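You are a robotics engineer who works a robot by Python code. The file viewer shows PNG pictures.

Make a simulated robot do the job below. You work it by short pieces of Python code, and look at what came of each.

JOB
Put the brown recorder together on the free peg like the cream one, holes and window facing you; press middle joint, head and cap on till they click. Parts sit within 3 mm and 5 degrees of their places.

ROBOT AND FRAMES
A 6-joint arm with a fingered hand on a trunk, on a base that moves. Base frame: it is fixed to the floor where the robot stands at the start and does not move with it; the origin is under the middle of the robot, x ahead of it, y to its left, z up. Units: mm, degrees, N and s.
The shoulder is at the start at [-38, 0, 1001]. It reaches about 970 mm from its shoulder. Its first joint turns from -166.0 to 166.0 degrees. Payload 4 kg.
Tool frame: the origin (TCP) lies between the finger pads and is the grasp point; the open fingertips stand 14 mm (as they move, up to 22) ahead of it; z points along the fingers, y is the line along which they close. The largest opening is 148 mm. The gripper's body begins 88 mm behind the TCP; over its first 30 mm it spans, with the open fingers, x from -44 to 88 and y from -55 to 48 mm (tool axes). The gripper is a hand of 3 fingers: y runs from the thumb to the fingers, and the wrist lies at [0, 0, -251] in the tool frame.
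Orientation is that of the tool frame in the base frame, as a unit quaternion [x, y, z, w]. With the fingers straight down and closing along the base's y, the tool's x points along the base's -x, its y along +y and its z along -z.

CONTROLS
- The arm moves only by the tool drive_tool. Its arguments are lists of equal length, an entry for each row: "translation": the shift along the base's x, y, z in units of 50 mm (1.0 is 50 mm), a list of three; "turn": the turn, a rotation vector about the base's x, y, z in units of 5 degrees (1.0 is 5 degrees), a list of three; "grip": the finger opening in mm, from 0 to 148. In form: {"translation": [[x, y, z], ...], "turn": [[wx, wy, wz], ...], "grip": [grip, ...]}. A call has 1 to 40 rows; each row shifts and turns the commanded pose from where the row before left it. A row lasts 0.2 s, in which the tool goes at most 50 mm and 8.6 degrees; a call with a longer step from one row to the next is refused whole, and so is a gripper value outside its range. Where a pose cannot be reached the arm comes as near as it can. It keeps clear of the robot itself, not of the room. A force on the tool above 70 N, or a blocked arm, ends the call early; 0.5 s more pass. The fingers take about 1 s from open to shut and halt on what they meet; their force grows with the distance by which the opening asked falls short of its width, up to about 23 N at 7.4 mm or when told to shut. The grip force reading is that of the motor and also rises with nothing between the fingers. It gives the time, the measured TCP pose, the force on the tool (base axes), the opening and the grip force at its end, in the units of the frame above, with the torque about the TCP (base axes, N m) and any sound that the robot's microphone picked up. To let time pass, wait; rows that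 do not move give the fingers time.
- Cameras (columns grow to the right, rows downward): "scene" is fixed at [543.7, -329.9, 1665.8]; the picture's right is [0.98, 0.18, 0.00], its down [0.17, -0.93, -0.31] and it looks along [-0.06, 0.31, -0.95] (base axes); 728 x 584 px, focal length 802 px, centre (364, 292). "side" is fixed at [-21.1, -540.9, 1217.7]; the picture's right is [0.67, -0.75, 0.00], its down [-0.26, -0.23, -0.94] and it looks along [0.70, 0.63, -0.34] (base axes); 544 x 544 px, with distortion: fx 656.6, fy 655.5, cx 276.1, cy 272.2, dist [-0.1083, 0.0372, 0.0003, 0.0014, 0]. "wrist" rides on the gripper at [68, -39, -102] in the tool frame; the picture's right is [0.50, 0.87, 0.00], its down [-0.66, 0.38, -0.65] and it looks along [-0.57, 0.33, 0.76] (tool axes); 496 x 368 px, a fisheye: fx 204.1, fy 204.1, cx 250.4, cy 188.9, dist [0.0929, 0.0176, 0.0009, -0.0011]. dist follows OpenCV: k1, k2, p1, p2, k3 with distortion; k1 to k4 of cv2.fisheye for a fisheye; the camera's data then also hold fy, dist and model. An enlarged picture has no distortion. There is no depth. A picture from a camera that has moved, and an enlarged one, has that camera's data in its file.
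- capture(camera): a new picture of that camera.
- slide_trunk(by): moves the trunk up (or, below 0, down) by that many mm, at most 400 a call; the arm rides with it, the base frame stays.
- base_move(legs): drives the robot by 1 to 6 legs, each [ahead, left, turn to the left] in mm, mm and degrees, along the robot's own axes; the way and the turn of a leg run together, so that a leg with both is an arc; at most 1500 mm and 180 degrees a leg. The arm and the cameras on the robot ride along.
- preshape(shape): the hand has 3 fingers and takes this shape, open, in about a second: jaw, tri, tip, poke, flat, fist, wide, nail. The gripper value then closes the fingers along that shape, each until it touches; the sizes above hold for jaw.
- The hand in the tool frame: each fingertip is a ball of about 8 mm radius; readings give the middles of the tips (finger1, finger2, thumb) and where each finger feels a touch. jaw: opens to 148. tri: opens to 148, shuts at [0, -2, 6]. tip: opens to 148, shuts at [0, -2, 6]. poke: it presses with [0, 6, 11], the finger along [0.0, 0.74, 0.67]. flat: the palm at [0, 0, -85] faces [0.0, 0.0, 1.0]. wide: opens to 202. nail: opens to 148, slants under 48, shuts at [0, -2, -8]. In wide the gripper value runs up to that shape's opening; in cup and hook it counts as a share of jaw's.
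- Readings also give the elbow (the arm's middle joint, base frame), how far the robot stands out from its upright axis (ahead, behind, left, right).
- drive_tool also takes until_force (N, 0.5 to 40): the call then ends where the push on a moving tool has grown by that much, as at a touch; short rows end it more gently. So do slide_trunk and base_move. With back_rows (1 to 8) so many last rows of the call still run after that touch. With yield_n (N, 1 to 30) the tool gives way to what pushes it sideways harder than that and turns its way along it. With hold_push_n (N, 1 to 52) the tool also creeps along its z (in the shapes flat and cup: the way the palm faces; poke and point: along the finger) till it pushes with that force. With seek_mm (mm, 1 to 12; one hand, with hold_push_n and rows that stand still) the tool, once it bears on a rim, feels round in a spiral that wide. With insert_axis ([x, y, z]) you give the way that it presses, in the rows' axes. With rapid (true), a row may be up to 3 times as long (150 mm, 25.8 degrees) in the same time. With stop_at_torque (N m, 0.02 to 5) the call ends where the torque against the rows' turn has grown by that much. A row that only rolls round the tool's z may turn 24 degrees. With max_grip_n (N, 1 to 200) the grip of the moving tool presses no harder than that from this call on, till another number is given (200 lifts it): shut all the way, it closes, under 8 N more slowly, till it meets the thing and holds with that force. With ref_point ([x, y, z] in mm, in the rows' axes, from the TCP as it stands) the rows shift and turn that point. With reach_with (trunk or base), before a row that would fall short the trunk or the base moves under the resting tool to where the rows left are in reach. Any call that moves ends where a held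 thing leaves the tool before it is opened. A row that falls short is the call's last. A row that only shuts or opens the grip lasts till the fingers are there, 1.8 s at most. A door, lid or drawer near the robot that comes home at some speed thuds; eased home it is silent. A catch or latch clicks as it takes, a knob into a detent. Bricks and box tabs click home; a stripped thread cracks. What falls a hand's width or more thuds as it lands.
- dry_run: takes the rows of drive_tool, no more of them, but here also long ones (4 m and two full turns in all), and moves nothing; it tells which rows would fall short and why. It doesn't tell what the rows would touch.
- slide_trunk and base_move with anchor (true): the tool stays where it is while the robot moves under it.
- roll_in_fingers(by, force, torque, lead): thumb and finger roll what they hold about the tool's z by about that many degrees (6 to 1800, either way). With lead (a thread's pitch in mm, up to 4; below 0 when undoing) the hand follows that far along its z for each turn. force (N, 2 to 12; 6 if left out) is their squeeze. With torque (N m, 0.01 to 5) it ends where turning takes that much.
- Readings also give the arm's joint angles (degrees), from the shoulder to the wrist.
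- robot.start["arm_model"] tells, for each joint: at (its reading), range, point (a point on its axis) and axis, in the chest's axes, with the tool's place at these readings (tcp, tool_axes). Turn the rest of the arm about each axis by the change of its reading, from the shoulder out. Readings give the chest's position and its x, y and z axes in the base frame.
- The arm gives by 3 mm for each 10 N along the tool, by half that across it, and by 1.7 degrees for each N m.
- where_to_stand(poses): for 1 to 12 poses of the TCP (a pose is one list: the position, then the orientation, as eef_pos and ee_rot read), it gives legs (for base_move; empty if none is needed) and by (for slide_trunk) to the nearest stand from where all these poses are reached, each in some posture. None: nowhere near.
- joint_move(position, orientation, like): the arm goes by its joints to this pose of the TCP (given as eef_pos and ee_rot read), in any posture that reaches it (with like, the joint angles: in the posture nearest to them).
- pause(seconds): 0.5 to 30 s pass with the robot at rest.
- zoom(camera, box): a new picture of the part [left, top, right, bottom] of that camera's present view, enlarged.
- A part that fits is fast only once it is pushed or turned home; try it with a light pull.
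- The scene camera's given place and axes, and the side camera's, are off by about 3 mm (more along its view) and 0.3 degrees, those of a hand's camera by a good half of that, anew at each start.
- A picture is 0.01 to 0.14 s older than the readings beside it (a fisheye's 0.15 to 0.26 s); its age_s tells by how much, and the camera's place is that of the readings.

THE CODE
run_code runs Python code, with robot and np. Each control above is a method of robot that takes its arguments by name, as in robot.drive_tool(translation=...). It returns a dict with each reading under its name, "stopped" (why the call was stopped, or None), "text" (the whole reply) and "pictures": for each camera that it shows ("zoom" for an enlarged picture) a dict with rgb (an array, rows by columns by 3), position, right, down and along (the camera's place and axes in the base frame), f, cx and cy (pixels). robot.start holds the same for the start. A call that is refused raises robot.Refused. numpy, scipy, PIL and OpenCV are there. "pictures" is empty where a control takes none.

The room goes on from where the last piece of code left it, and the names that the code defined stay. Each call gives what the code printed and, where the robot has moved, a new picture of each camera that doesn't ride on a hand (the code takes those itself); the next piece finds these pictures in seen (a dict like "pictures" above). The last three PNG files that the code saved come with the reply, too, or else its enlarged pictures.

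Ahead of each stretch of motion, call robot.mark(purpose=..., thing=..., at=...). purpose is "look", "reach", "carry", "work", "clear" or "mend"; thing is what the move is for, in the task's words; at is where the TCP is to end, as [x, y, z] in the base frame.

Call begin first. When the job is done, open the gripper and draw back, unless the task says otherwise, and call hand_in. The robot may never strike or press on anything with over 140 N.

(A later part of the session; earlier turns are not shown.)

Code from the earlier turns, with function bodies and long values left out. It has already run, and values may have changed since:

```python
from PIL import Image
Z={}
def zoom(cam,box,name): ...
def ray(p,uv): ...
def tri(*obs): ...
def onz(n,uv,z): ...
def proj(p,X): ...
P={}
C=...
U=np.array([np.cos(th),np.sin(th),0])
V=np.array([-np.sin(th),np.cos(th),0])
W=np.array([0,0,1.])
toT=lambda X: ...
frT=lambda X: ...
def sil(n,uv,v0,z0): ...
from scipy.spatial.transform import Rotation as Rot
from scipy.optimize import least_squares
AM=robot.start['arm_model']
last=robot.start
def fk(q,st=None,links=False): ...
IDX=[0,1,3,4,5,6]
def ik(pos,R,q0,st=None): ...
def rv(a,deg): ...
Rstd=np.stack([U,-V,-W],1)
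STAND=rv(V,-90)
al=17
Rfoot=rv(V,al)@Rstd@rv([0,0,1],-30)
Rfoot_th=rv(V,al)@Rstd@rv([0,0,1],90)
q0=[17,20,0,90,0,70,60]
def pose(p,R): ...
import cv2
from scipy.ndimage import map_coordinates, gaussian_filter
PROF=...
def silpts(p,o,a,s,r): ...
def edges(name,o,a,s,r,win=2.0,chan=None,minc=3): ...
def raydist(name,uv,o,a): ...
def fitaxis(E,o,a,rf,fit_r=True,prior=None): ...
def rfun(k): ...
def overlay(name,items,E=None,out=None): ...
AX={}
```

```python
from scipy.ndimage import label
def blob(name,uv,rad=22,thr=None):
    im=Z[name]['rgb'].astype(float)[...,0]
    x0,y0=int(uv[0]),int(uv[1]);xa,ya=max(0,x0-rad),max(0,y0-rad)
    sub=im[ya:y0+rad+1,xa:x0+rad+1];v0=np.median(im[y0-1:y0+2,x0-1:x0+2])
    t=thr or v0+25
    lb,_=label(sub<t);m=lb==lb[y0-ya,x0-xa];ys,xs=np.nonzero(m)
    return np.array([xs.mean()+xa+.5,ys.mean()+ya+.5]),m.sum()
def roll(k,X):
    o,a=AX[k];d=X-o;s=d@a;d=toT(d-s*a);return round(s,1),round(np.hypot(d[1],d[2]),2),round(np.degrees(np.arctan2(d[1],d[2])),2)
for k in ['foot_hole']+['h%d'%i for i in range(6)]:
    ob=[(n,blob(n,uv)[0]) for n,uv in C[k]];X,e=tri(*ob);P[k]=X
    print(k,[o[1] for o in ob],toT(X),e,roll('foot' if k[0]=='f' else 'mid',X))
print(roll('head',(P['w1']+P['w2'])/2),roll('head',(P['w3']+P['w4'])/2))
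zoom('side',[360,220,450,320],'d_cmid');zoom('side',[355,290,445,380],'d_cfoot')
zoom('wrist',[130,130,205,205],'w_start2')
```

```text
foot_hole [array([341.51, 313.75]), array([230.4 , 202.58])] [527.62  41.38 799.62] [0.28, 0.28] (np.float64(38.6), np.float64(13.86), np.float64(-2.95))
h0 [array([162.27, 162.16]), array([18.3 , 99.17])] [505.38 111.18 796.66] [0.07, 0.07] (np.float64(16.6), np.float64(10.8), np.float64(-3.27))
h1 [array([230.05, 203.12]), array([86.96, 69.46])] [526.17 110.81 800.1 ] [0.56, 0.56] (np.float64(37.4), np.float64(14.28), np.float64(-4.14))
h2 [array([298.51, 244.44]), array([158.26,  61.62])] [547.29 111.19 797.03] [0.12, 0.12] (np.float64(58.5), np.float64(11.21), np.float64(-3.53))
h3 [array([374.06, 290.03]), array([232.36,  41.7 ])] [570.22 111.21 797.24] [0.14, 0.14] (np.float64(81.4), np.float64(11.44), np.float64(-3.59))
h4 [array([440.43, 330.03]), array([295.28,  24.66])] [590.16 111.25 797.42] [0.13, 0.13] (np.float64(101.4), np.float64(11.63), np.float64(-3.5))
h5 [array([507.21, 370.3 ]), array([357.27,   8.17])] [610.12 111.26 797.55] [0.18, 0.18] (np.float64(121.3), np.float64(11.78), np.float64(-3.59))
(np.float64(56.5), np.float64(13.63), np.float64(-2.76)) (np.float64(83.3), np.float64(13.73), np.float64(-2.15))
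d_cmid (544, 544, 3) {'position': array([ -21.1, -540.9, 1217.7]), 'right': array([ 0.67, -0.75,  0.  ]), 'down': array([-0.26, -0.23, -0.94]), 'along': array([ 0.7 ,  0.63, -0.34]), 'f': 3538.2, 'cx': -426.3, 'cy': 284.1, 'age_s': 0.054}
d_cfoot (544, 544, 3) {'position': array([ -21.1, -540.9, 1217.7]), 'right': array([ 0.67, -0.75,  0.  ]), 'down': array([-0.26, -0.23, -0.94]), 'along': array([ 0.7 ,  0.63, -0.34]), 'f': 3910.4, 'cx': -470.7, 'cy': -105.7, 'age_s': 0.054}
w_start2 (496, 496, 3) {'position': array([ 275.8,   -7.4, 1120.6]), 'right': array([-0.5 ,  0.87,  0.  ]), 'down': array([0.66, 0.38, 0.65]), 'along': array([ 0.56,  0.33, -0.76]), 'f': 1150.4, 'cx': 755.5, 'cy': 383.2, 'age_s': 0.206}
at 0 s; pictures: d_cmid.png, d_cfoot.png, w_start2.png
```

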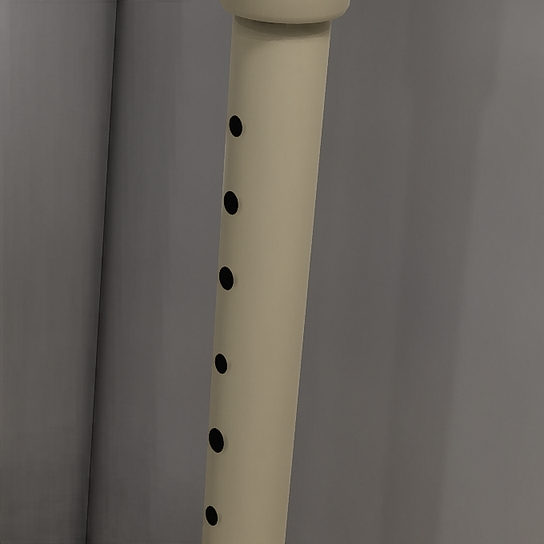

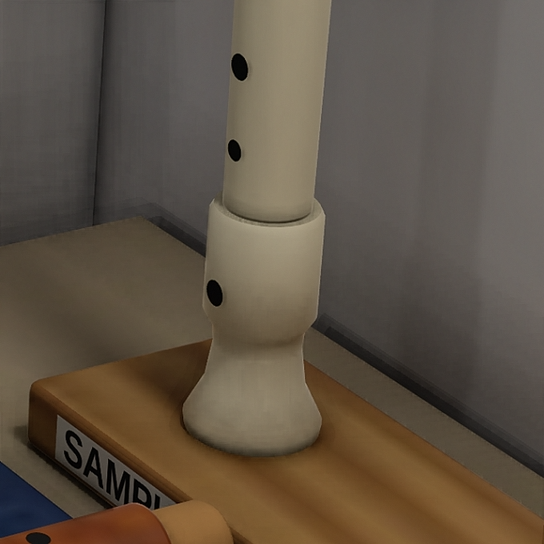

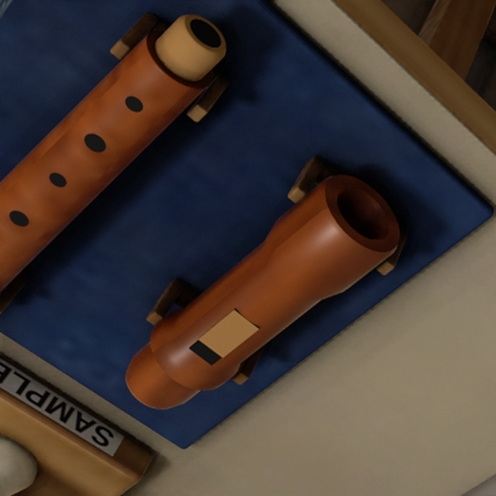

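```python
o=frT([709.0,167.7,775+58]);rf=rfun('mid')
ss=np.arange(5,145,2.)
E=edges('d_cmid',o,W,ss,rf(ss),win=1.6,chan=[1,0,-1])+edges('d_cfoot',o,W,ss,rf(ss),win=1.6,chan=[1,0,-1])+edges('s_cream',o,W,ss[5:45],rf(ss[5:45]),win=1.6,chan=[1,1,1])
oc,ac,dr,res=fitaxis(E,o,W,rf);print(toT(oc),toT(ac)*57.3,dr,np.median(abs(res)),len(E))
def hit(name,uv,o,a,rf):
    c,d=ray(Z[name],uv);r=12
    for _ in range(4):
        cp=(c-o)-((c-o)@a)*a;dp=d-(d@a)*a
        A=dp@dp;B=cp@dp;Cq=cp@cp-r*r;t=(-B-np.sqrt(max(B*B-A*Cq,0)))/A
        X=c+t*d;s=(X-o)@a;r=rf(s)
    n=X-o-s*a
    return s,n/np.linalg.norm(n)
def yaw(n): 
    t=toT(n);return np.degrees(np.arctan2(-t[1],-t[0]))
for nm,uv in [('d_cmid',u) for u in [(236,126),(231,202),(226,278),(221,363),(216,440),(211,515)]]+[('d_cfoot',(239,67)),('d_cfoot',(234,150))]:
    b,_=blob(nm,uv);s,n=hit(nm,b,oc,ac,lambda s:rf(s)+0.5);print(nm,b,round(s,1),round(yaw(n),1))
b,_=blob('d_cfoot',(214,293));s,n=hit('d_cfoot',b,oc,ac,lambda s:13.85);print(s,yaw(n))
overlay('d_cfoot',[('mid',oc,ac),('foot',oc-58*ac,ac)],E)
overlay('d_top',[('head',oc+150*ac,ac)],E)
# peg
o=frT([708.5,57.6,775]);ss=np.arange(4,36,1.);rp=lambda s:4.6+0*s
E=edges('d_peg',o,W,ss,rp(ss),win=1.5)+edges('s_peg',o,W,ss[5:],rp(ss[5:]),win=1.2)
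op,ap,dr,res=fitaxis(E,o,W,rp,prior=5);print('peg',toT(op),toT(ap)*57.3,dr,np.median(abs(res)))
PROF['peg']=[(0,4.6+dr),(38.5,4.6+dr),(40.8,3)]
overlay('d_peg',[('peg',op,ap)],E)
```

```text
[708.43 166.98 833.  ] [-0.09 -0.38 57.3 ] 0.2349397600317182 0.04970299401293768 263
d_cmid [235.75 126.23] 122.1 0.7
d_cmid [230.94 202.77] 102.1 0.8
d_cmid [226.27 278.47] 82.1 1.0
d_cmid [220.97 363.7 ] 59.1 1.2
d_cmid [216.31 440.48] 38.0 1.6
d_cmid [211.6  515.69] 17.1 1.7
d_cfoot [239.73  67.21] 38.1 2.0
d_cfoot [234.48 150.57] 17.0 2.1
-19.02591583860213 2.0334661734851838
peg [707.83  55.99 775.  ] [-0.   0.  57.3] 0.27142186260549195 0.0799258340082396
at 0 s; pictures: ov_d_cfoot.png, ov_d_top.png, ov_d_peg.png
```

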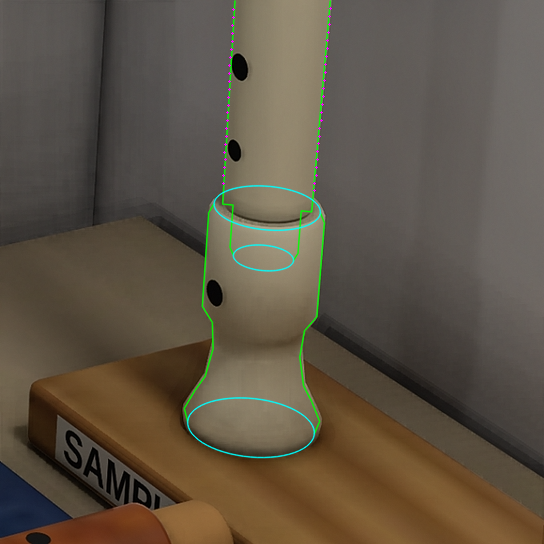

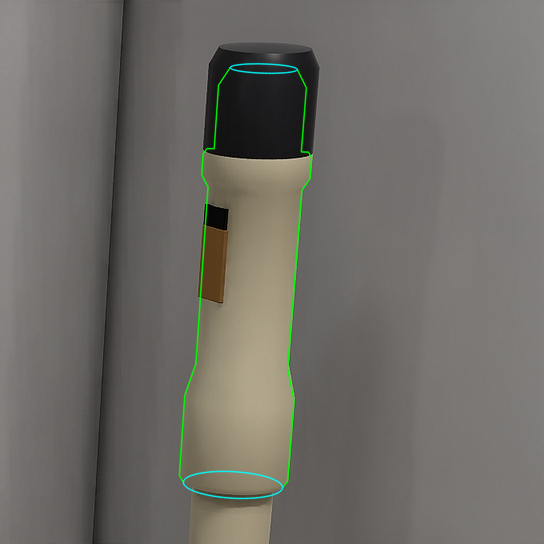

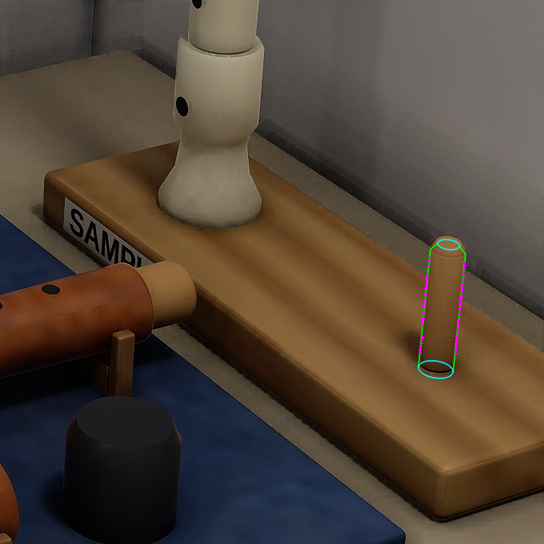

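```python
def Rq(st): return Rot.from_quat(st['ee_rot']).as_matrix()
def tips(st): return np.array(st['eef_pos'])+np.array(st['fingertips'])@Rq(st).T
def drawtips(name,st,out=None):
    p=Z[name];im=p['rgb'].copy();z=Rq(st)[:,2]
    for t in tips(st):
        for dz in (0,-14):
            c=t+dz*z;uv=proj(p,c)[0];rr=8*p['f']/((c-p['position'])@p['along'])
            cv2.circle(im,(int((uv[0]-.5)*16),int((uv[1]-.5)*16)),int(rr*16),(0,255,0) if dz==0 else (255,255,0),1,cv2.LINE_AA,4)
    Image.fromarray(im).save((out or 'ov_'+name)+'.png')
for k,uv in [('h0',(134,104)),('h2',(57,180)),('h3',(19,219))]:
    b,_=blob('w_start2',uv,rad=14);print(k,b,proj(Z['w_start2'],P[k]))
print([proj(Z['w_start2'],P[k]) for k in('w1','w2','w3','w4','mat_fl')])
zoom('side',[90,190,190,290],'d_th');drawtips('d_th',last)
zoom('side',[0,190,90,280],'d_f1');drawtips('d_f1',last)
drawtips('s_hand',last)
```

```text
h0 [134.12 104.07] [[145.61  95.55]]
h2 [ 57.82 180.14] [[ 69.51 170.07]]
h3 [ 19.09 218.69] [[ 30.72 208.12]]
[array([[266.23, 318.27]]), array([[241.24, 299.71]]), array([[219.33, 354.75]]), array([[196.94, 337.64]]), array([[497.25, 207.71]])]
d_th (544, 544, 3) {'position': array([ -21.1, -540.9, 1217.7]), 'right': array([ 0.67, -0.75,  0.  ]), 'down': array([-0.26, -0.23, -0.94]), 'along': array([ 0.7 ,  0.63, -0.34]), 'f': 3502.7, 'cx': 1004.4, 'cy': 446.1, 'age_s': 0.054}
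d_f1 (544, 544, 3) {'position': array([ -21.1, -540.9, 1217.7]), 'right': array([ 0.67, -0.75,  0.  ]), 'down': array([-0.26, -0.23, -0.94]), 'along': array([ 0.7 ,  0.63, -0.34]), 'f': 3783.6, 'cx': 1627.0, 'cy': 491.7, 'age_s': 0.054}
at 0 s; pictures: d_f1.png, ov_d_f1.png, ov_s_hand.png
```

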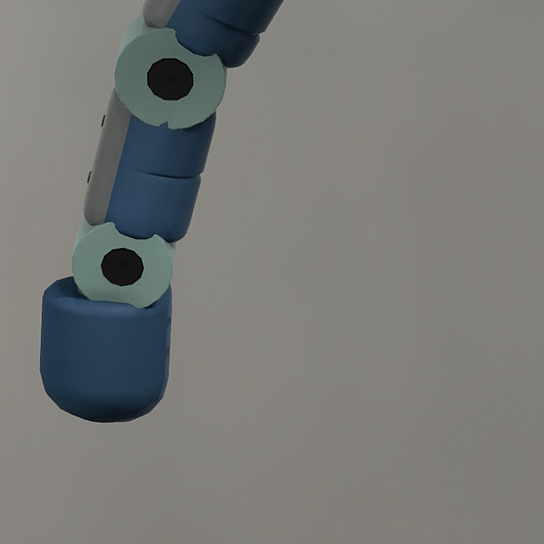

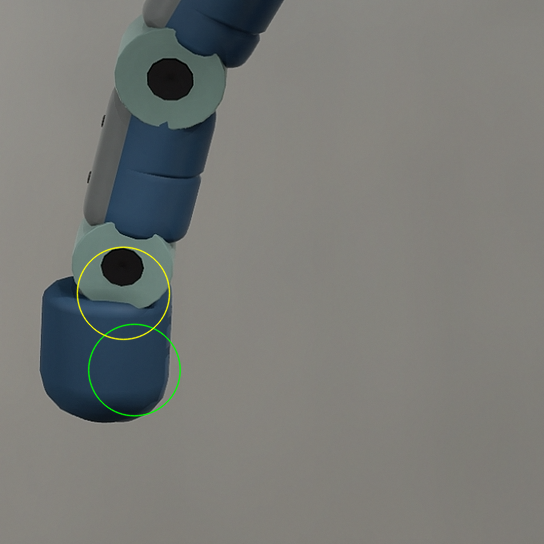

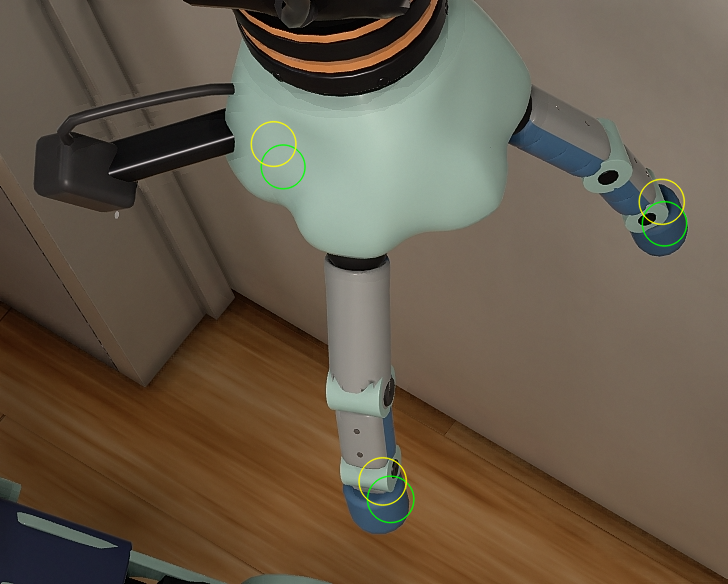

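```python
def show(r):
    print('t',r['time'],'pos T',toT(r['eef_pos']),'F T',toT(r['wrist_force']),'Tq',toT(r['torque']),'w',r['gripper_width'],r['gripper_force'],'stopped',r['stopped'])
def rows_from(path,p0,R0):
    tr=[];tu=[]
    for p,R in path:
        tr.append(((p-p0)/50).tolist());tu.append((np.degrees(Rot.from_matrix(R@R0.T).as_rotvec())/5).tolist());p0,R0=p,R
    return tr,tu
def ease(n,a=0.25):
    t=(np.arange(n)+.5)/n;v=np.minimum(1,np.minimum(t,1-t)/a+0.1);return np.cumsum(v)/v.sum()
cmd=[np.array(last['eef_pos'],float),Rq(last)];grip=148.
def drive(path,grips=None,**kw):
    global last,grip
    tr,tu=rows_from(path,*cmd)
    if grips is None: grips=[grip]*len(tr)
    r=robot.drive_tool(translation=tr,turn=tu,grip=[float(g) for g in grips],**kw)
    last=r;grip=float(grips[-1]);cmd[0],cmd[1]=path[-1][0].copy(),path[-1][1].copy()
    show(r);print('  err T',toT(np.array(r['eef_pos'])-cmd[0]),toT(np.degrees(Rot.from_matrix(Rq(r)@cmd[1].T).as_rotvec())))
    return r
def dry(path):
    tr,tu=rows_from(path,*cmd)
    print('max step',np.linalg.norm(tr,axis=1).max()*50,np.linalg.norm(tu,axis=1).max()*5)
    print(robot.dry_run(translation=tr,turn=tu,grip=[grip]*len(tr))['text'])
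def line(p1,R1,n,p0=None,R0=None,ez=True):
    p0=cmd[0] if p0 is None else p0;R0=cmd[1] if R0 is None else R0
    w=Rot.from_matrix(R1@R0.T).as_rotvec()
    return [(p0+(p1-p0)*t,Rot.from_rotvec(w*t).as_matrix()@R0) for t in (ease(n) if ez else np.arange(1,n+1)/n)]
print('door v',toT(onz('z1',(306,43),0)) , toT(s['pictures']['scene']['position']) if False else '')
Z['scene0']=robot.start['pictures']['scene'];print([toT(onz('scene0',uv,0)) for uv in[(135,112),(378,252)]],toT(onz('scene0',(424,183),757)),toT(onz('scene0',(524,583),757)))
f1=Rfoot@np.array([.866,.5,0])
pg=frT([521.5,42.1,786.3])+12.35*f1-12.5*Rfoot[:,2]
ph=pg-65*Rfoot[:,2]
print(toT(pg),toT(ph))
n=27;path=[]
Rs=cmd[1];ps=cmd[0]
Ryaw=Rstd@rv([0,0,1],-30);yw=-172.1
print(np.degrees(Rot.from_matrix(Ryaw@Rs.T).as_rotvec()))
wv=Rot.from_matrix(Ryaw@Rs.T).as_rotvec()
for t in ease(n,0.2):
    p=ps+(ph-ps)*t;p[2]=ps[2]+(ph[2]-ps[2])*t**1.6
    path.append((p,rv(V,al*t)@Rot.from_rotvec(wv*t).as_matrix()@Rs))
dry(path)
```

```text
door v [337.18 483.9    0.  ] 
[array([-361.98,  452.13,    0.  ]), array([310.37, 458.83,  -0.  ])] [454.3 313.3 757. ] [786.17 -32.57 757.  ]
[536.96  42.1  794.64] [555.97  42.1  856.8 ]
[   0.01   -0.17 -171.99]
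max step 15.91719383798843 7.6363200518889816
every row is in reach
fingertips at the last pose, as now bent (base frame): [[603.0, -198.0, 828.0], [467.0, -220.0, 864.0], [520.0, -88.0, 864.0]]
at 0 s; pictures: scene, side
```

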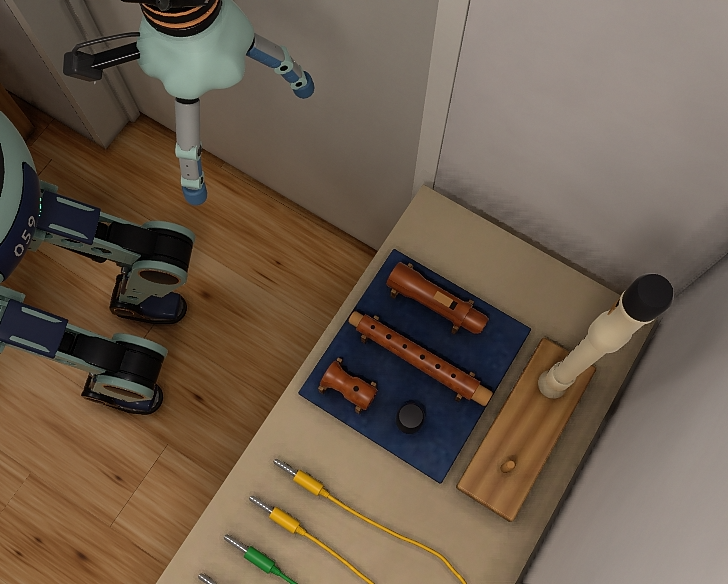

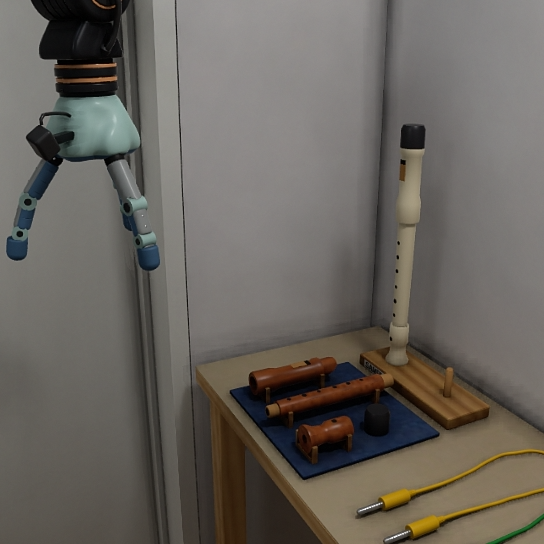

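```python
robot.mark(purpose='reach',thing='foot joint of the brown recorder',at=[float(x) for x in pg])
r=drive(path,np.interp(np.arange(n),[0,4,n-4,n],[148,148,48,48]))
print(r['text'])
ST={}
r2=robot.capture(camera='wrist');pw=r2['pictures']['wrist'];Image.fromarray(pw['rgb']).resize((992,736)).save('w1.png')
print({a:b for a,b in pw.items() if a!='rgb'})
print(fk(last['joint angles'])[0], (pw['position']-np.array(last['eef_pos']))@Rq(last))
```

```text
t 5.8 pos T [557.62  41.87 858.  ] F T [ 0.08 -0.72 -0.2 ] Tq [-0.    0.01 -0.01] w 47.5 0.0 stopped None
  err T [ 1.65 -0.23  1.2 ] [-0.06 -0.39 -0.01]
time: 5.8
eef_pos: [532.4, -171.0, 858.0]
ee_rot: [0.987, 0.068, -0.13, -0.063]
wrist_force: [-0.2, -0.7, -0.2]
torque: [0.0, 0.01, -0.01]
gripper_width: 47.5
gripper_force: 0.0
shape: jaw
fingertips: [[26.5, 15.8, 5.5], [-26.6, 15.5, 6.0], [-0.3, -32.3, 5.7]]
joint angles: [18.1, 44.6, 0.0, 55.0, 4.5, 86.5, 62.9]
elbow: [279.5, -90.4, 1184.1]
joints allow a turn about the tool's z of: [110.0, -230.0]
trunk travel left (down, up): [-150.0, 167.0]
robot x, y, heading: [0.7, -1.7, -0.1]
stands out: [658.0, 316.0, 361.0, 260.0]
chest position: [-67.0, -0.3, 1007.6]
chest axes: [[0.9806, 0.0, -0.196], [0.0, 1.0, 0.0], [0.196, 0.0, 0.9806]]
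{'position': array([ 618.9, -132.9,  945.8]), 'right': array([ 0.58, -0.78, -0.25]), 'down': array([-0.41, -0.54,  0.74]), 'along': array([-0.71, -0.33, -0.63]), 'f': 204.1, 'cx': 250.4, 'cy': 188.9, 'fy': 204.1, 'dist': array([ 0.09,  0.02,  0.  , -0.  ]), 'model': 'fisheye', 'age_s': 0.215}
[ 531.98 -171.33  858.54] [  66.73  -39.72 -103.01]
at 6 s; pictures: scene, side, w1.png
```

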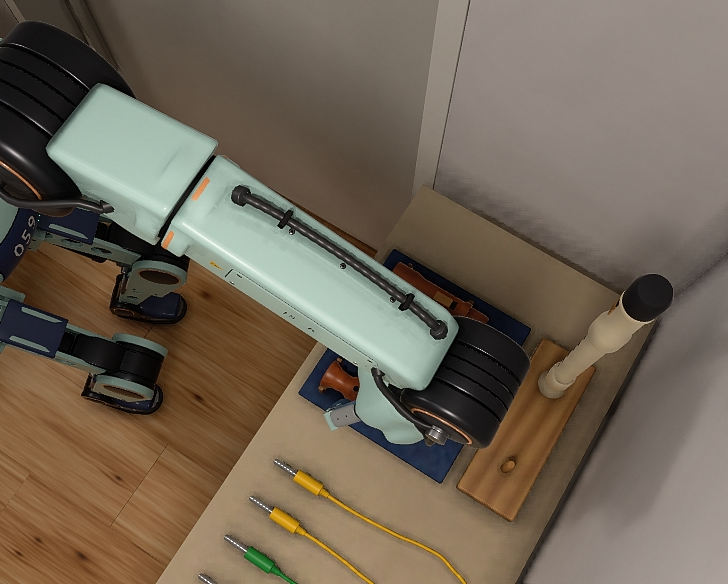

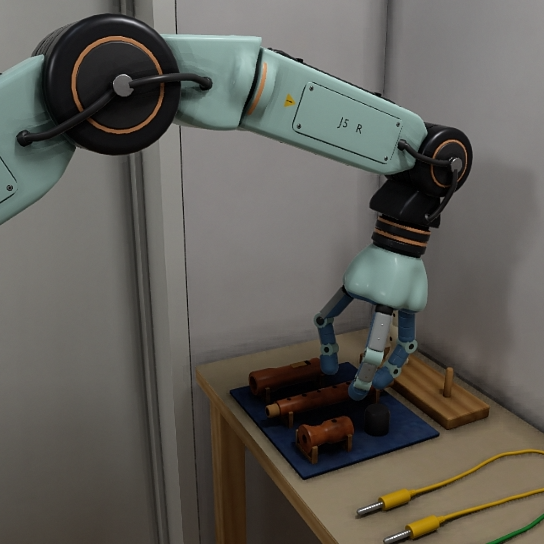

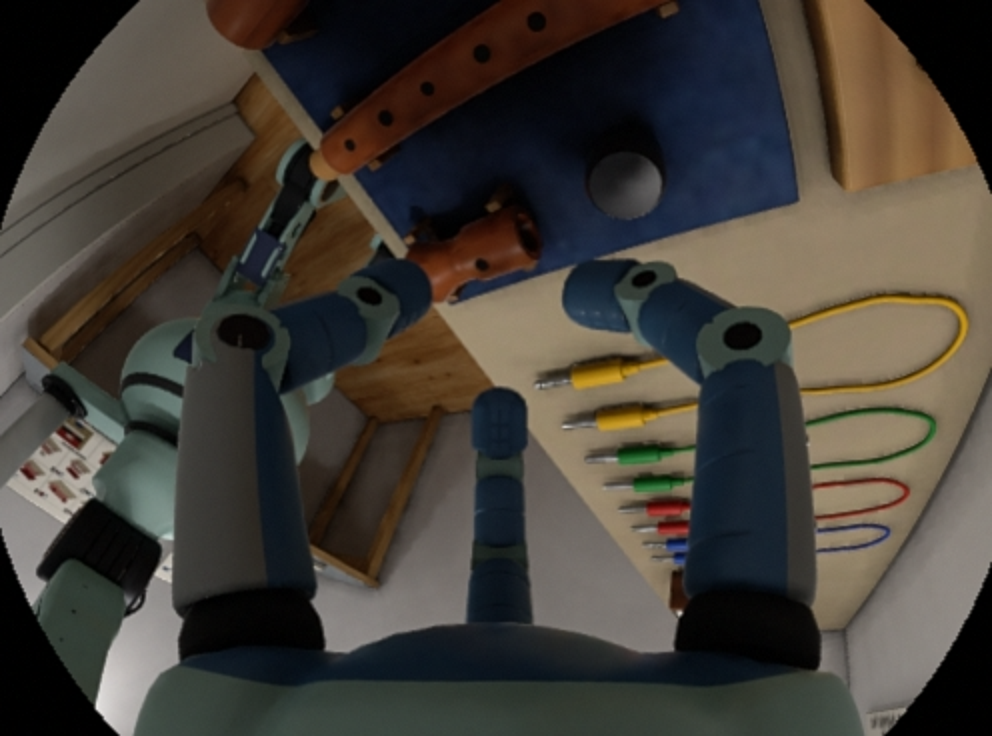

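```python
ST['hov']=last
zoom('wrist',[150,0,300,150],'w_h1')
zoom('wrist',[265,20,425,180],'w_h2')
zoom('side',[300,280,440,420],'d_hov')
```

```text
w_h1 (496, 496, 3) {'position': array([ 618.9, -132.9,  945.8]), 'right': array([ 0.58, -0.78, -0.25]), 'down': array([-0.41, -0.54,  0.74]), 'along': array([-0.71, -0.33, -0.63]), 'f': 471.8, 'cx': 330.9, 'cy': 586.9, 'age_s': 0.215}
w_h2 (496, 496, 3) {'position': array([ 618.9, -132.9,  945.8]), 'right': array([ 0.58, -0.78, -0.25]), 'down': array([-0.41, -0.54,  0.74]), 'along': array([-0.71, -0.33, -0.63]), 'f': 412.1, 'cx': -29.7, 'cy': 511.0, 'age_s': 0.215}
d_hov (544, 544, 3) {'position': array([ -21.1, -540.9, 1217.7]), 'right': array([ 0.67, -0.75,  0.  ]), 'down': array([-0.26, -0.23, -0.94]), 'along': array([ 0.7 ,  0.63, -0.34]), 'f': 2517.8, 'cx': -91.6, 'cy': -30.1, 'age_s': 0.03}
at 6 s; pictures: w_h1.png, w_h2.png, d_hov.png
```

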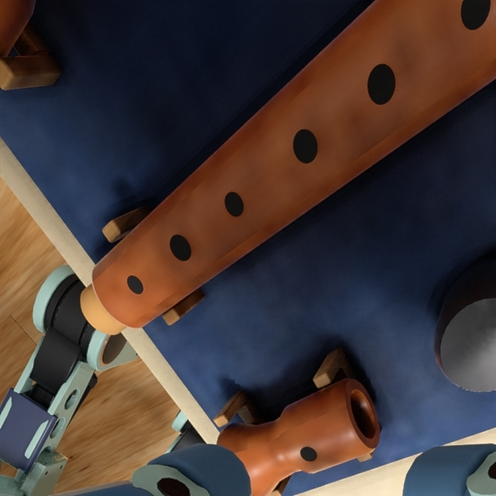

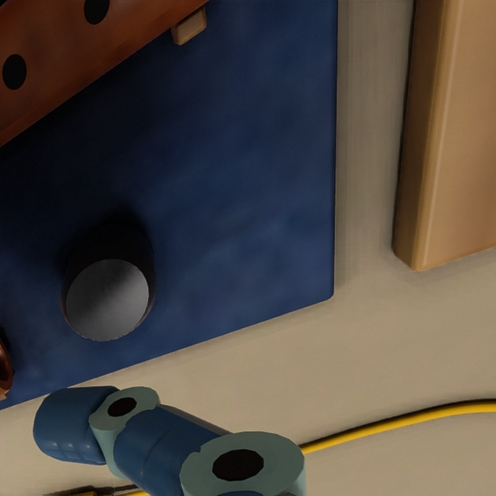

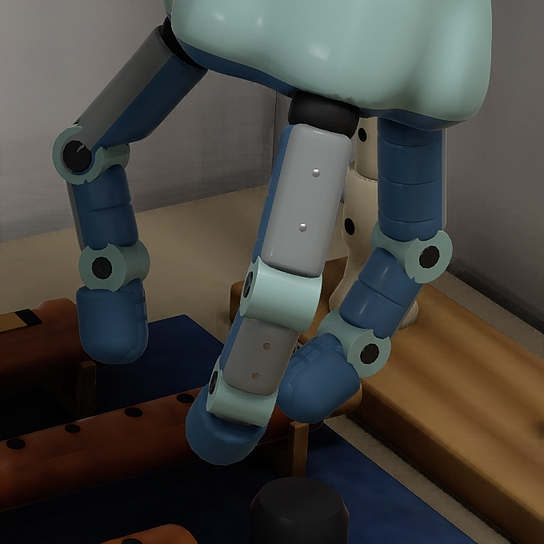

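```python
zoom('wrist',[100,110,230,200],'w_h3')
zoom('wrist',[270,110,400,200],'w_h4')
zoom('wrist',[195,80,285,170],'w_h5')
```

```text
w_h3 (496, 496, 3) {'position': array([ 618.9, -132.9,  945.8]), 'right': array([ 0.58, -0.78, -0.25]), 'down': array([-0.41, -0.54,  0.74]), 'along': array([-0.71, -0.33, -0.63]), 'f': 636.0, 'cx': 559.7, 'cy': 374.7, 'age_s': 0.215}
w_h4 (496, 496, 3) {'position': array([ 618.9, -132.9,  945.8]), 'right': array([ 0.58, -0.78, -0.25]), 'down': array([-0.41, -0.54,  0.74]), 'along': array([-0.71, -0.33, -0.63]), 'f': 637.8, 'cx': -61.7, 'cy': 375.1, 'age_s': 0.215}
w_h5 (496, 496, 3) {'position': array([ 618.9, -132.9,  945.8]), 'right': array([ 0.58, -0.78, -0.25]), 'down': array([-0.41, -0.54,  0.74]), 'along': array([-0.71, -0.33, -0.63]), 'f': 1012.6, 'cx': 305.3, 'cy': 590.1, 'age_s': 0.215}
at 6 s; pictures: w_h3.png, w_h4.png, w_h5.png
```

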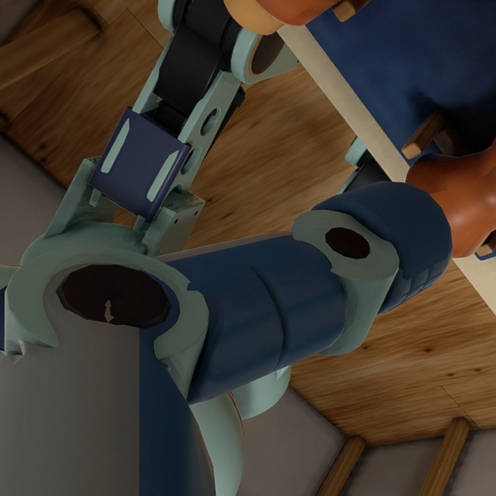

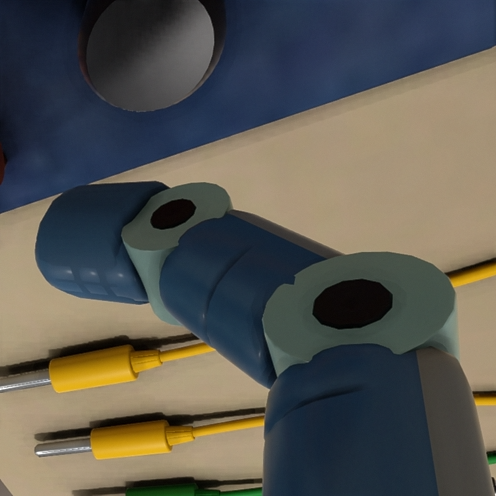

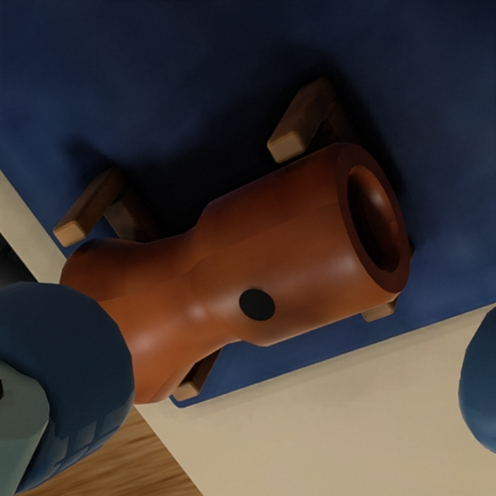

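```python
ST['start']=robot.start
import copy
RAW={}
def camof(n): return {'s':'scene','d':'side','w':'wrist'}[n[0]] if n[0]!='z' else ('scene' if n=='z1' else 'side')
VIEWST={'w_start':'start','w_start2':'start','d_f1':'start','d_hand':'start','s_hand':'start','d_th':'start','d_hov':'hov',**{'w_h%d'%i:'hov' for i in range(1,6)}}
OBS=[]
for k,v in C.items():
    for n_,uv in v:
        ho=k[0]=='h' or k=='foot_hole'
        if ho and not(k=='h1' and n_=='d_foot'): uv=blob(n_,uv)[0]
        OBS.append((k,n_,np.array(uv,float),0.7 if ho else (1.2 if k[0]=='w' else 2.5)))
for k,uv in [('h0',(134,104)),('h1',(95,143)),('h2',(57,180)),('h3',(19,219))]: OBS.append((k,'w_start2',blob('w_start2',uv,rad=14)[0],0.7))
for k,uv in [('w1',(258,327)),('w2',(236,310)),('w3',(212,364)),('w4',(189,347))]: OBS.append((k,'w_start2',np.array(uv,float),1.5))
for k,uv in [('h0',(135,285)),('h1',(180,247)),('h2',(234,204)),('h3',(305,146)),('h4',(381,84))]: OBS.append((k,'w_h1',blob('w_h1',uv,rad=24)[0],0.7))
OBS.append(('foot_hole','w_h5',blob('w_h5',(257,304),rad=24)[0],1.))
OBS.append(('cap_top','w_h2',np.array([107,299.]),2.5));OBS.append(('mat_br','w_h2',np.array([333,297.]),2.5));OBS.append(('mat_fr','w_h5',np.array([177,403.]),4))
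# hubs: view, finger(0,1 fingers,2 thumb), joint(0 knuckle,1 distal), uv
HUB=[('d_hov',2,0,(77,153)),('d_hov',2,1,(101,267)),('d_hov',0,0,(429,257)),('d_hov',0,1,(369,354)),('d_hov',1,0,(247,285)),('d_hov',1,1,(213,383)),
('w_h3',2,0,(114,294)),('w_h3',2,1,(347,243)),('w_h4',0,0,(353,303)),('w_h4',0,1,(172,214)),
('d_f1',0,0,(170,79)),('d_f1',0,1,(122,267)),('d_hand',2,0,(349,349)),('d_hand',2,1,(379,440)),
('s_hand',1,0,(608,177)),('s_hand',1,1,(647,218)),('s_hand',2,0,(389,392)),('s_hand',2,1,(395,468)),('w_start',2,0,(204,302)),('w_start',2,1,(233,203))]
ER=[np.array([.866,.5,0]),np.array([-.866,.5,0]),np.array([0,-1.,0])]
CAMT=np.array([68,-39,-102.])
def toolpose(stn):
    st=ST[stn];return np.array(st['eef_pos'],float),Rq(st)
def corr(p,d,R=None):
    dt,dw=d[:3],d[3:]
    if R is not None: dt,dw=R@dt,R@dw
    M=Rot.from_rotvec(np.radians(dw)).as_matrix()
    q=dict(p);q['position']=p['position']+dt
    for a in('right','down','along'): q[a]=M@p[a]
    return q
for n_ in Z: RAW[n_]=Z[n_]
LM=sorted(set(o[0] for o in OBS))
def bundle():
    sts=sorted(set(VIEWST.values()));hs=['start','hov']
    def unpack(x):
        i=0;d={}
        for k,m in [('scene',6),('side',6),('wrist',6),('pose',6*len(sts)),('cpose',6*len(sts)),('lm',3*len(LM)),('fg',8*len(hs)),('h',4)]:
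            d[k]=x[i:i+m];i+=m
        return d
    def cam(n,d):
        c=camof(n)
        if c!='wrist': return corr(RAW[n],d[c])
        j=sts.index(VIEWST[n]);return corr(corr(RAW[n],d['wrist'],toolpose(VIEWST[n])[1]),d['cpose'][6*j:6*j+6])
    def f(x,pr=False):
        d=unpack(x);res=[];cams={n:cam(n,d) for n in set([o[1] for o in OBS]+[h[0] for h in HUB])}
        for k,n,uv,sg in OBS:
            j=LM.index(k);e=proj(cams[n],d['lm'][3*j:3*j+3])[0]-uv;res+=list(e/sg)
            if pr and np.abs(e/sg).max()>2:print(k,n,e)
        for n,fi,j,uv in HUB:
            s=VIEWST[n];p,R=toolpose(s);k=sts.index(s);dp=d['pose'][6*k:6*k+6];p=p+dp[:3];R=Rot.from_rotvec(np.radians(dp[3:])).as_matrix()@R
            g=d['fg'].reshape(len(hs),2,2,2)[hs.index(s),int(fi==2),j];et=np.cross([0,0,1],ER[fi])
            X=p+R@(g[0]*ER[fi]+[0,0,g[1]]);sg=np.sign((cams[n]['position']-X)@(R@et));X=X+sg*d['h'][2*(fi==2)+j]*(R@et)
            e=proj(cams[n],X)[0]-uv;sig=max(1.2,0.25*cams[n]['f']/np.linalg.norm(X-cams[n]['position']));res+=list(e/sig)
            if pr and np.abs(e/sig).max()>2:print('hub',n,fi,j,e)
        res+=list(d['scene']/[3,3,4,.3,.3,.3])+list(d['side']/[3.5,3.5,3,.3,.3,.3])+list(d['wrist']/[1.8,1.8,1.8,.18,.18,.18])
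        res+=list((d['pose'].reshape(-1,6)/[.6,.6,.6,.1,.1,.1]).ravel())+list((d['cpose'].reshape(-1,6)/[.5,.5,.5,.08,.08,.08]).ravel())
        g=d['fg'].reshape(len(hs),2,2,2);res+=list(((g[:,0]-g[:,1])/1.0).ravel())+list((d['h']-10)/3)
        return np.array(res)
    x0=np.r_[np.zeros(18+12*len(sts)),np.concatenate([P[k] for k in LM]),[70,-42,80,-12]*2,[58,-40,40,-12]*2,[10]*4]
    r=least_squares(f,x0,loss='soft_l1');f(r.x,True);d=unpack(r.x)
    cov=np.linalg.inv(r.jac.T@r.jac);sd=unpack(np.sqrt(np.diag(cov)))
    print('rms',np.sqrt(np.mean(r.fun**2)))
    for k in('scene','side','wrist','pose','cpose','fg','h'):print(k,d[k])
    for j,k in enumerate(LM):print(k,toT(d['lm'][3*j:3*j+3]),'shift',toT(d['lm'][3*j:3*j+3]-P[k]),'sd',sd['lm'][3*j:3*j+3])
    return d,cam
BD,bcam=bundle()
```

```text
hub d_hov 0 1 [-2.94 -0.15]
rms 0.8675624159976821
scene [-1.5   0.76  4.26 -0.05 -0.44 -0.03]
side [ 2.27  5.31  2.97 -0.45 -0.17 -0.14]
wrist [-2.59  2.29  4.08  0.12 -0.06 -0.21]
pose [-0.58 -0.9   0.06  0.02  0.01  0.07 -0.02  0.09 -0.   -0.01 -0.04  0.01]
cpose [ 0.06  0.07 -0.24  0.07  0.    0.47  0.27  0.14  0.07  0.01 -0.   -0.1 ]
fg [ 66.32 -47.73  77.92 -15.65  66.35 -47.54  78.8  -16.08  56.5  -41.97
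  45.68  -9.17  59.32 -43.53  41.63 -14.05]
h [9.61 8.6  9.43 7.98]
cap_top [598.25  52.56 793.95] shift [5.01 3.06 0.81] sd [1.08 0.9  2.99]
cream_top [ 712.12  171.26 1112.07] shift [2.88 3.43 1.71] sd [1.4  1.05 3.41]
foot_hole [532.    44.11 800.65] shift [4.38 2.73 1.03] sd [0.79 0.73 2.88]
h0 [509.76 114.06 797.27] shift [4.38 2.88 0.61] sd [0.77 0.65 2.92]
h1 [530.83 114.11 797.54] shift [ 4.66  3.31 -2.56] sd [0.81 0.66 2.93]
h2 [551.87 114.12 797.78] shift [4.59 2.93 0.75] sd [0.85 0.68 2.94]
h3 [574.9  114.15 798.03] shift [4.68 2.95 0.79] sd [0.9  0.71 2.95]
h4 [594.93 114.12 798.3 ] shift [4.77 2.87 0.88] sd [0.94 0.72 2.97]
h5 [614.91 114.27 798.47] shift [4.79 3.01 0.91] sd [0.99 0.76 2.99]
mat_br [663.49  10.67 763.24] shift [4.71 1.77 3.22] sd [1.24 1.28 3.32]
mat_fl [474.53 219.93 762.13] shift [ 4.83  3.46 -0.55] sd [1.53 1.9  3.91]
mat_fr [474.6   10.92 762.39] shift [3.96 3.19 1.02] sd [1.19 1.2  3.13]
peg_top [713.5   60.35 817.53] shift [4.93 2.78 1.77] sd [1.33 1.03 3.16]
stand_fl [680.41 213.87 774.82] shift [5.55 3.71 0.26] sd [1.5  1.18 3.38]
stand_fr [680.01  16.78 776.46] shift [5.1  2.61 1.71] sd [1.28 1.07 3.11]
w1 [549.67 189.46 799.61] shift [4.61 3.35 0.12] sd [0.93 0.75 3.03]
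w2 [549.81 179.28 799.5 ] shift [4.64 3.5  0.01] sd [0.92 0.77 3.04]
w3 [576.58 189.41 799.9 ] shift [4.69 3.51 0.1 ] sd [0.98 0.78 3.05]
w4 [576.74 179.8  799.43] shift [4.76 3.39 0.16] sd [0.97 0.77 3.04]
at 6 s; pictures: none, as the robot has not moved
```

```python
def camR(p): return np.stack([p['right'],p['down'],p['along']],1)
np.set_printoptions(precision=3,suppress=True)
for nm,s in[('w_start','start'),('w_h1','hov')]:
    st=ST[s];R=Rq(st);pf,Rf=fk(st['joint angles'],st)
    print(s,(RAW[nm]['position']-st['eef_pos'])@R,(RAW[nm]['position']-pf)@Rf)
    print(np.degrees(Rot.from_matrix(R.T@camR(RAW[nm])).as_rotvec()),np.degrees(Rot.from_matrix(Rf.T@camR(RAW[nm])).as_rotvec()))
    print(np.degrees(Rot.from_matrix(R@Rf.T).as_rotvec()))
print(r2['text'])
print(toT(BD['lm'].reshape(-1,3)[LM.index('foot_hole')]))
for n_ in['d_hov','w_h3','w_h4']:
    Z[n_]=bcam(n_,BD);drawtips(n_,ST['hov'])
np.set_printoptions(precision=2,suppress=True)
```

```text
start [  68.222  -39.344 -103.822] [  68.558  -38.755 -102.372]
[-37.007 -21.155  57.211] [-36.917 -21.275  57.262]
[-0.109 -0.039 -0.092]
hov [  66.729  -39.723 -103.015] [  66.929  -40.053 -102.782]
[-37.087 -21.553  57.39 ] [-37.038 -21.332  57.449]
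[-0.031 -0.217  0.004]
taken
[532.001  44.108 800.65 ]
at 6 s; pictures: ov_d_hov.png, ov_w_h3.png, ov_w_h4.png
```

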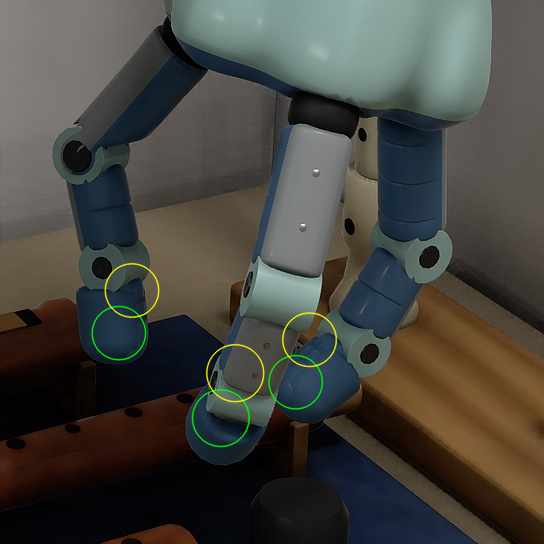

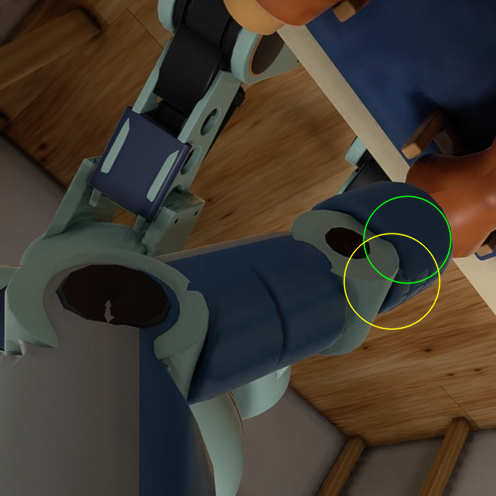

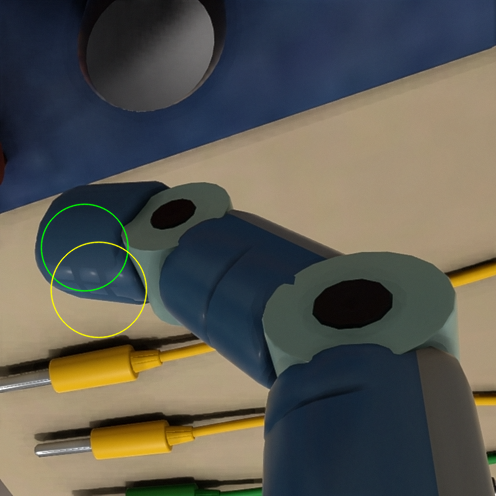

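```python
poly=np.array([(0,5.3),(0,15),(3.5,16),(8.5,13.8),(12.5,11.6),(20,10.2),(27,10.8),(31,13.4),(55.5,13.4),(58,12.3),(58,9),(57,8.3),(44,8.3),(44,5.3)])
from matplotlib.path import Path
PP=Path(poly)
def sd_foot(X):
    rho=np.hypot(X[1],X[2]);q=np.array([X[0],rho]);a=poly;b=np.roll(poly,-1,0)
    t=np.clip(((q-a)*(b-a)).sum(1)/((b-a)**2).sum(1),0,1);c=a+t[:,None]*(b-a);d=np.linalg.norm(q-c,axis=1);j=d.argmin()
    n2=(q-c[j])/d[j];n=np.array([n2[0],n2[1]*X[1]/rho,n2[1]*X[2]/rho])
    return (-d[j] if PP.contains_point(q) else d[j]),n
def finger(i,r):
    # ball, distal joint, knuckle, base  (tool frame)
    ang=np.radians(np.interp(r,[8,31,82],[65,44.6,-10.7]) if i<2 else np.interp(r,[8,32,82],[38,25,-8.5]))
    kn=np.array([np.interp(r,[8,31,82],[50,56.5,66.3] if i<2 else [53,59.3,66.3]),-42.5])
    pts=[(r,5.8),(r+21.5*np.sin(ang),5.8-21.5*np.cos(ang)),kn,(38,-88)]
    return np.array([a*ER[i]+[0,0,b] for a,b in pts])
def spheres(i,r):
    p=finger(i,r);return np.concatenate([p[k]+np.linspace(0,1,5)[:,None]*(p[k+1]-p[k]) for k in range(3)])
def sd_box(X,c,h):
    q=np.abs(X-c)-h;return np.linalg.norm(np.maximum(q,0),axis=1)+np.minimum(q.max(1),0)
def sd_cyl(X,c,R,zt):
    q=np.stack([np.hypot(X[:,0]-c[0],X[:,1]-c[1])-R,X[:,2]-zt],1);return np.linalg.norm(np.maximum(q,0),axis=1)+np.minimum(q.max(1),0)
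posts=[(3.3,-18.1),(3.0,20.2),(50.2,-15.3),(49.8,17.8)]
def clear_pick(X):
    return dict(post=min(sd_box(X,np.array([a,b,-12.4]),np.array([3,2.6,12.6])).min() for a,b in posts),mat=(X[:,2]+24.6).min(),
      cap=min(sd_cyl(X,(104.6,7.6),15,2.5).min(),sd_cyl(X,(104.6,7.6),12,7.4).min()),mid=(np.hypot(X[:,1]-69.7,X[:,2])-11.5).min())
ex,ey,ez=np.eye(3)
def Rloc(al,psi,be): return rv(ex,be)@rv(ey,al)@np.diag([1,-1,-1.])@rv(ez,-30+psi)
def evalg(x,pre=31,verbose=False):
    al,psi,be=x[:3];R=Rloc(al,psi,be);c=np.array(x[3:6]);p=c-5.8*R[:,2]
    rc=[];ang=[];cs=[]
    for i in range(3):
        r=pre+4
        for _ in range(25):
            d,nn=sd_foot(p+R@finger(i,r)[0]);r-=(d-8)
            if abs(d-8)<0.02 or r<10:break
        rc.append(r);ang.append(np.degrees(np.arccos(np.clip(nn@(R@ER[i]),-1,1))));cs.append(p+R@finger(i,r)[0])
    X=np.concatenate([p+spheres(i,r)@R.T for i in range(3) for r in np.linspace(max(rc[i]-1,10),pre,3)])
    cl=clear_pick(X)
    Xp=np.concatenate([p+spheres(i,pre)[:6]@R.T-R[:,2]*b for i in range(3) for b in(0,6,12,18,24,30)])
    cl['foot']=min(sd_foot(q)[0] for q in Xp[::2])
    if verbose: print('x',np.array(x),'rc',np.array(rc),'ang',np.array(ang),{k:round(v-8,1) for k,v in cl.items()},'\n',np.array(cs))
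    return np.array(rc),np.array(ang),cl
def cost(x,al):
    rc,ang,cl=evalg(np.r_[al,x])
    m=np.array([cl['post']-8,cl['mat']-10,cl['cap']-11,cl['mid']-11,cl['foot']-8])
    return np.sum(np.maximum(0,4-m)**2)+0.5*np.var(rc)*3+np.sum(np.maximum(0,ang-15)**2)*0.02+0.002*x[1]**2
from scipy.optimize import minimize
for al_ in(12,17):
  for psi0 in(10,20):
    r=minimize(cost,[psi0,0,43,-2,-2],args=(al_,),method='Nelder-Mead',options=dict(maxfev=350,initial_simplex=np.array([psi0,0,43,-2,-2])+np.vstack([np.zeros(5),np.diag([5,8,2,2,2])])))
    print(round(r.fun,1));evalg(np.r_[al_,r.x],verbose=True)
```

```text
Traceback (most recent call last):
  File "code19", line 3, in <module>
    from matplotlib.path import Path
ModuleNotFoundError: No module named 'matplotlib'
at 6 s; pictures: none, as the robot has not moved
```

```python
poly=np.array([(0,5.3),(0,15),(3.5,16),(8.5,13.8),(12.5,11.6),(20,10.2),(27,10.8),(31,13.4),(55.5,13.4),(58,12.3),(58,9),(57,8.3),(44,8.3),(44,5.3)])
poly32=poly.astype(np.float32)
def sd_foot(X):
    rho=np.hypot(X[1],X[2]);q=np.array([X[0],rho]);a=poly;b=np.roll(poly,-1,0)
    t=np.clip(((q-a)*(b-a)).sum(1)/((b-a)**2).sum(1),0,1);c=a+t[:,None]*(b-a);d=np.linalg.norm(q-c,axis=1);j=d.argmin()
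    n2=(q-c[j])/d[j];n=np.array([n2[0],n2[1]*X[1]/rho,n2[1]*X[2]/rho])
    return (-d[j] if cv2.pointPolygonTest(poly32,(float(q[0]),float(q[1])),False)>0 else d[j]),n
def finger(i,r):
    ang=np.radians(np.interp(r,[8,31,82],[65,44.6,-10.7]) if i<2 else np.interp(r,[8,32,82],[38,25,-8.5]))
    kn=np.array([np.interp(r,[8,31,82],[50,56.5,66.3] if i<2 else [53,59.3,66.3]),-42.5])
    pts=[(r,5.8),(r+21.5*np.sin(ang),5.8-21.5*np.cos(ang)),kn,(38,-88)]
    return np.array([a*ER[i]+[0,0,b] for a,b in pts])
def spheres(i,r):
    p=finger(i,r);return np.concatenate([p[k]+np.linspace(0,1,5)[:,None]*(p[k+1]-p[k]) for k in range(3)])
def sd_box(X,c,h):
    q=np.abs(X-c)-h;return np.linalg.norm(np.maximum(q,0),axis=1)+np.minimum(q.max(1),0)
def sd_cyl(X,c,R,zt):
    q=np.stack([np.hypot(X[:,0]-c[0],X[:,1]-c[1])-R,X[:,2]-zt],1);return np.linalg.norm(np.maximum(q,0),axis=1)+np.minimum(q.max(1),0)
posts=[(3.3,-18.1),(3.0,20.2),(50.2,-15.3),(49.8,17.8)]
def clear_pick(X):
    return dict(post=min(sd_box(X,np.array([a,b,-12.4]),np.array([3,2.6,12.6])).min() for a,b in posts),mat=(X[:,2]+24.6).min(),
      cap=min(sd_cyl(X,(104.6,7.6),15,2.5).min(),sd_cyl(X,(104.6,7.6),12,7.4).min()),mid=(np.hypot(X[:,1]-69.7,X[:,2])-11.5).min())
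ex,ey,ez=np.eye(3)
def Rloc(al,psi,be): return rv(ex,be)@rv(ey,al)@np.diag([1,-1,-1.])@rv(ez,-30+psi)
def evalg(x,pre=31,verbose=False):
    al,psi,be=x[:3];R=Rloc(al,psi,be);c=np.array(x[3:6]);p=c-5.8*R[:,2]
    rc=[];ang=[];cs=[]
    for i in range(3):
        r=pre+4
        for _ in range(25):
            d,nn=sd_foot(c+r*(R@ER[i]));r-=(d-8)
            if abs(d-8)<0.02 or r<10:break
        rc.append(r);ang.append(np.degrees(np.arccos(np.clip(nn@(R@ER[i]),-1,1))));cs.append(c+r*(R@ER[i]))
    X=np.concatenate([p+spheres(i,r)@R.T for i in range(3) for r in np.linspace(max(rc[i]-1,10),pre,3)])
    cl=clear_pick(X)
    Xp=np.array([c+pre*(R@ER[i])-R[:,2]*b for i in range(3) for b in(0,5,10,16,22)])
    cl['foot']=min(sd_foot(q)[0] for q in Xp)
    if verbose: print('x',np.array(x),'rc',np.array(rc),'ang',np.array(ang),{k:round(float(v-8),1) for k,v in cl.items()},'\n',np.array(cs))
    return np.array(rc),np.array(ang),cl
def cost(x,al):
    rc,ang,cl=evalg(np.r_[al,x])
    m=np.array([cl['post']-8,cl['mat']-10,cl['cap']-11,cl['mid']-11,cl['foot']-8])
    return np.sum(np.maximum(0,4-m)**2)+0.5*np.var(rc)*3+np.sum(np.maximum(0,ang-15)**2)*0.02+0.002*x[1]**2
from scipy.optimize import minimize
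for al_ in(12,17):
  for psi0 in(10,20):
    x0=np.array([psi0,0,43,-2,-2.])
    r=minimize(cost,x0,args=(al_,),method='Nelder-Mead',options=dict(maxfev=350,initial_simplex=x0+np.vstack([np.zeros(5),np.diag([5,8,2,2,2])])))
    print(round(r.fun,1));evalg(np.r_[al_,r.x],verbose=True)
```

```text
1.0
x [12.   17.12 10.87 43.6  -3.24  3.62] rc [23.96 23.62 23.84] ang [20.81 15.18 17.01] {'post': 3.9, 'mat': 12.5, 'cap': 6.9, 'mid': 25.3, 'foot': 6.6} 
 [[ 66.    -9.27  -2.38]
 [ 26.67 -19.7    4.13]
 [ 38.4   19.37   9.09]]
1.0
x [12.   17.12 10.87 43.6  -3.24  3.62] rc [23.96 23.62 23.84] ang [20.81 15.18 17.01] {'post': 3.9, 'mat': 12.5, 'cap': 6.9, 'mid': 25.3, 'foot': 6.6} 
 [[ 66.    -9.27  -2.38]
 [ 26.67 -19.7    4.13]
 [ 38.4   19.37   9.09]]
1.6
x [17.   24.69 21.77 44.44 -4.49  1.8 ] rc [24.57 23.91 24.63] ang [17.68 18.65 10.53] {'post': 3.8, 'mat': 6.0, 'cap': 11.6, 'mid': 28.4, 'foot': 5.6} 
 [[ 65.79 -11.6   -8.06]
 [ 25.78 -19.45   1.98]
 [ 42.25  18.03  11.52]]
1.6
x [17.   24.69 21.77 44.43 -4.49  1.81] rc [24.58 23.91 24.63] ang [17.68 18.65 10.54] {'post': 3.8, 'mat': 6.0, 'cap': 11.6, 'mid': 28.4, 'foot': 5.6} 
 [[ 65.79 -11.6   -8.06]
 [ 25.77 -19.45   1.98]
 [ 42.25  18.03  11.52]]
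at 6 s; pictures: none, as the robot has not moved
```

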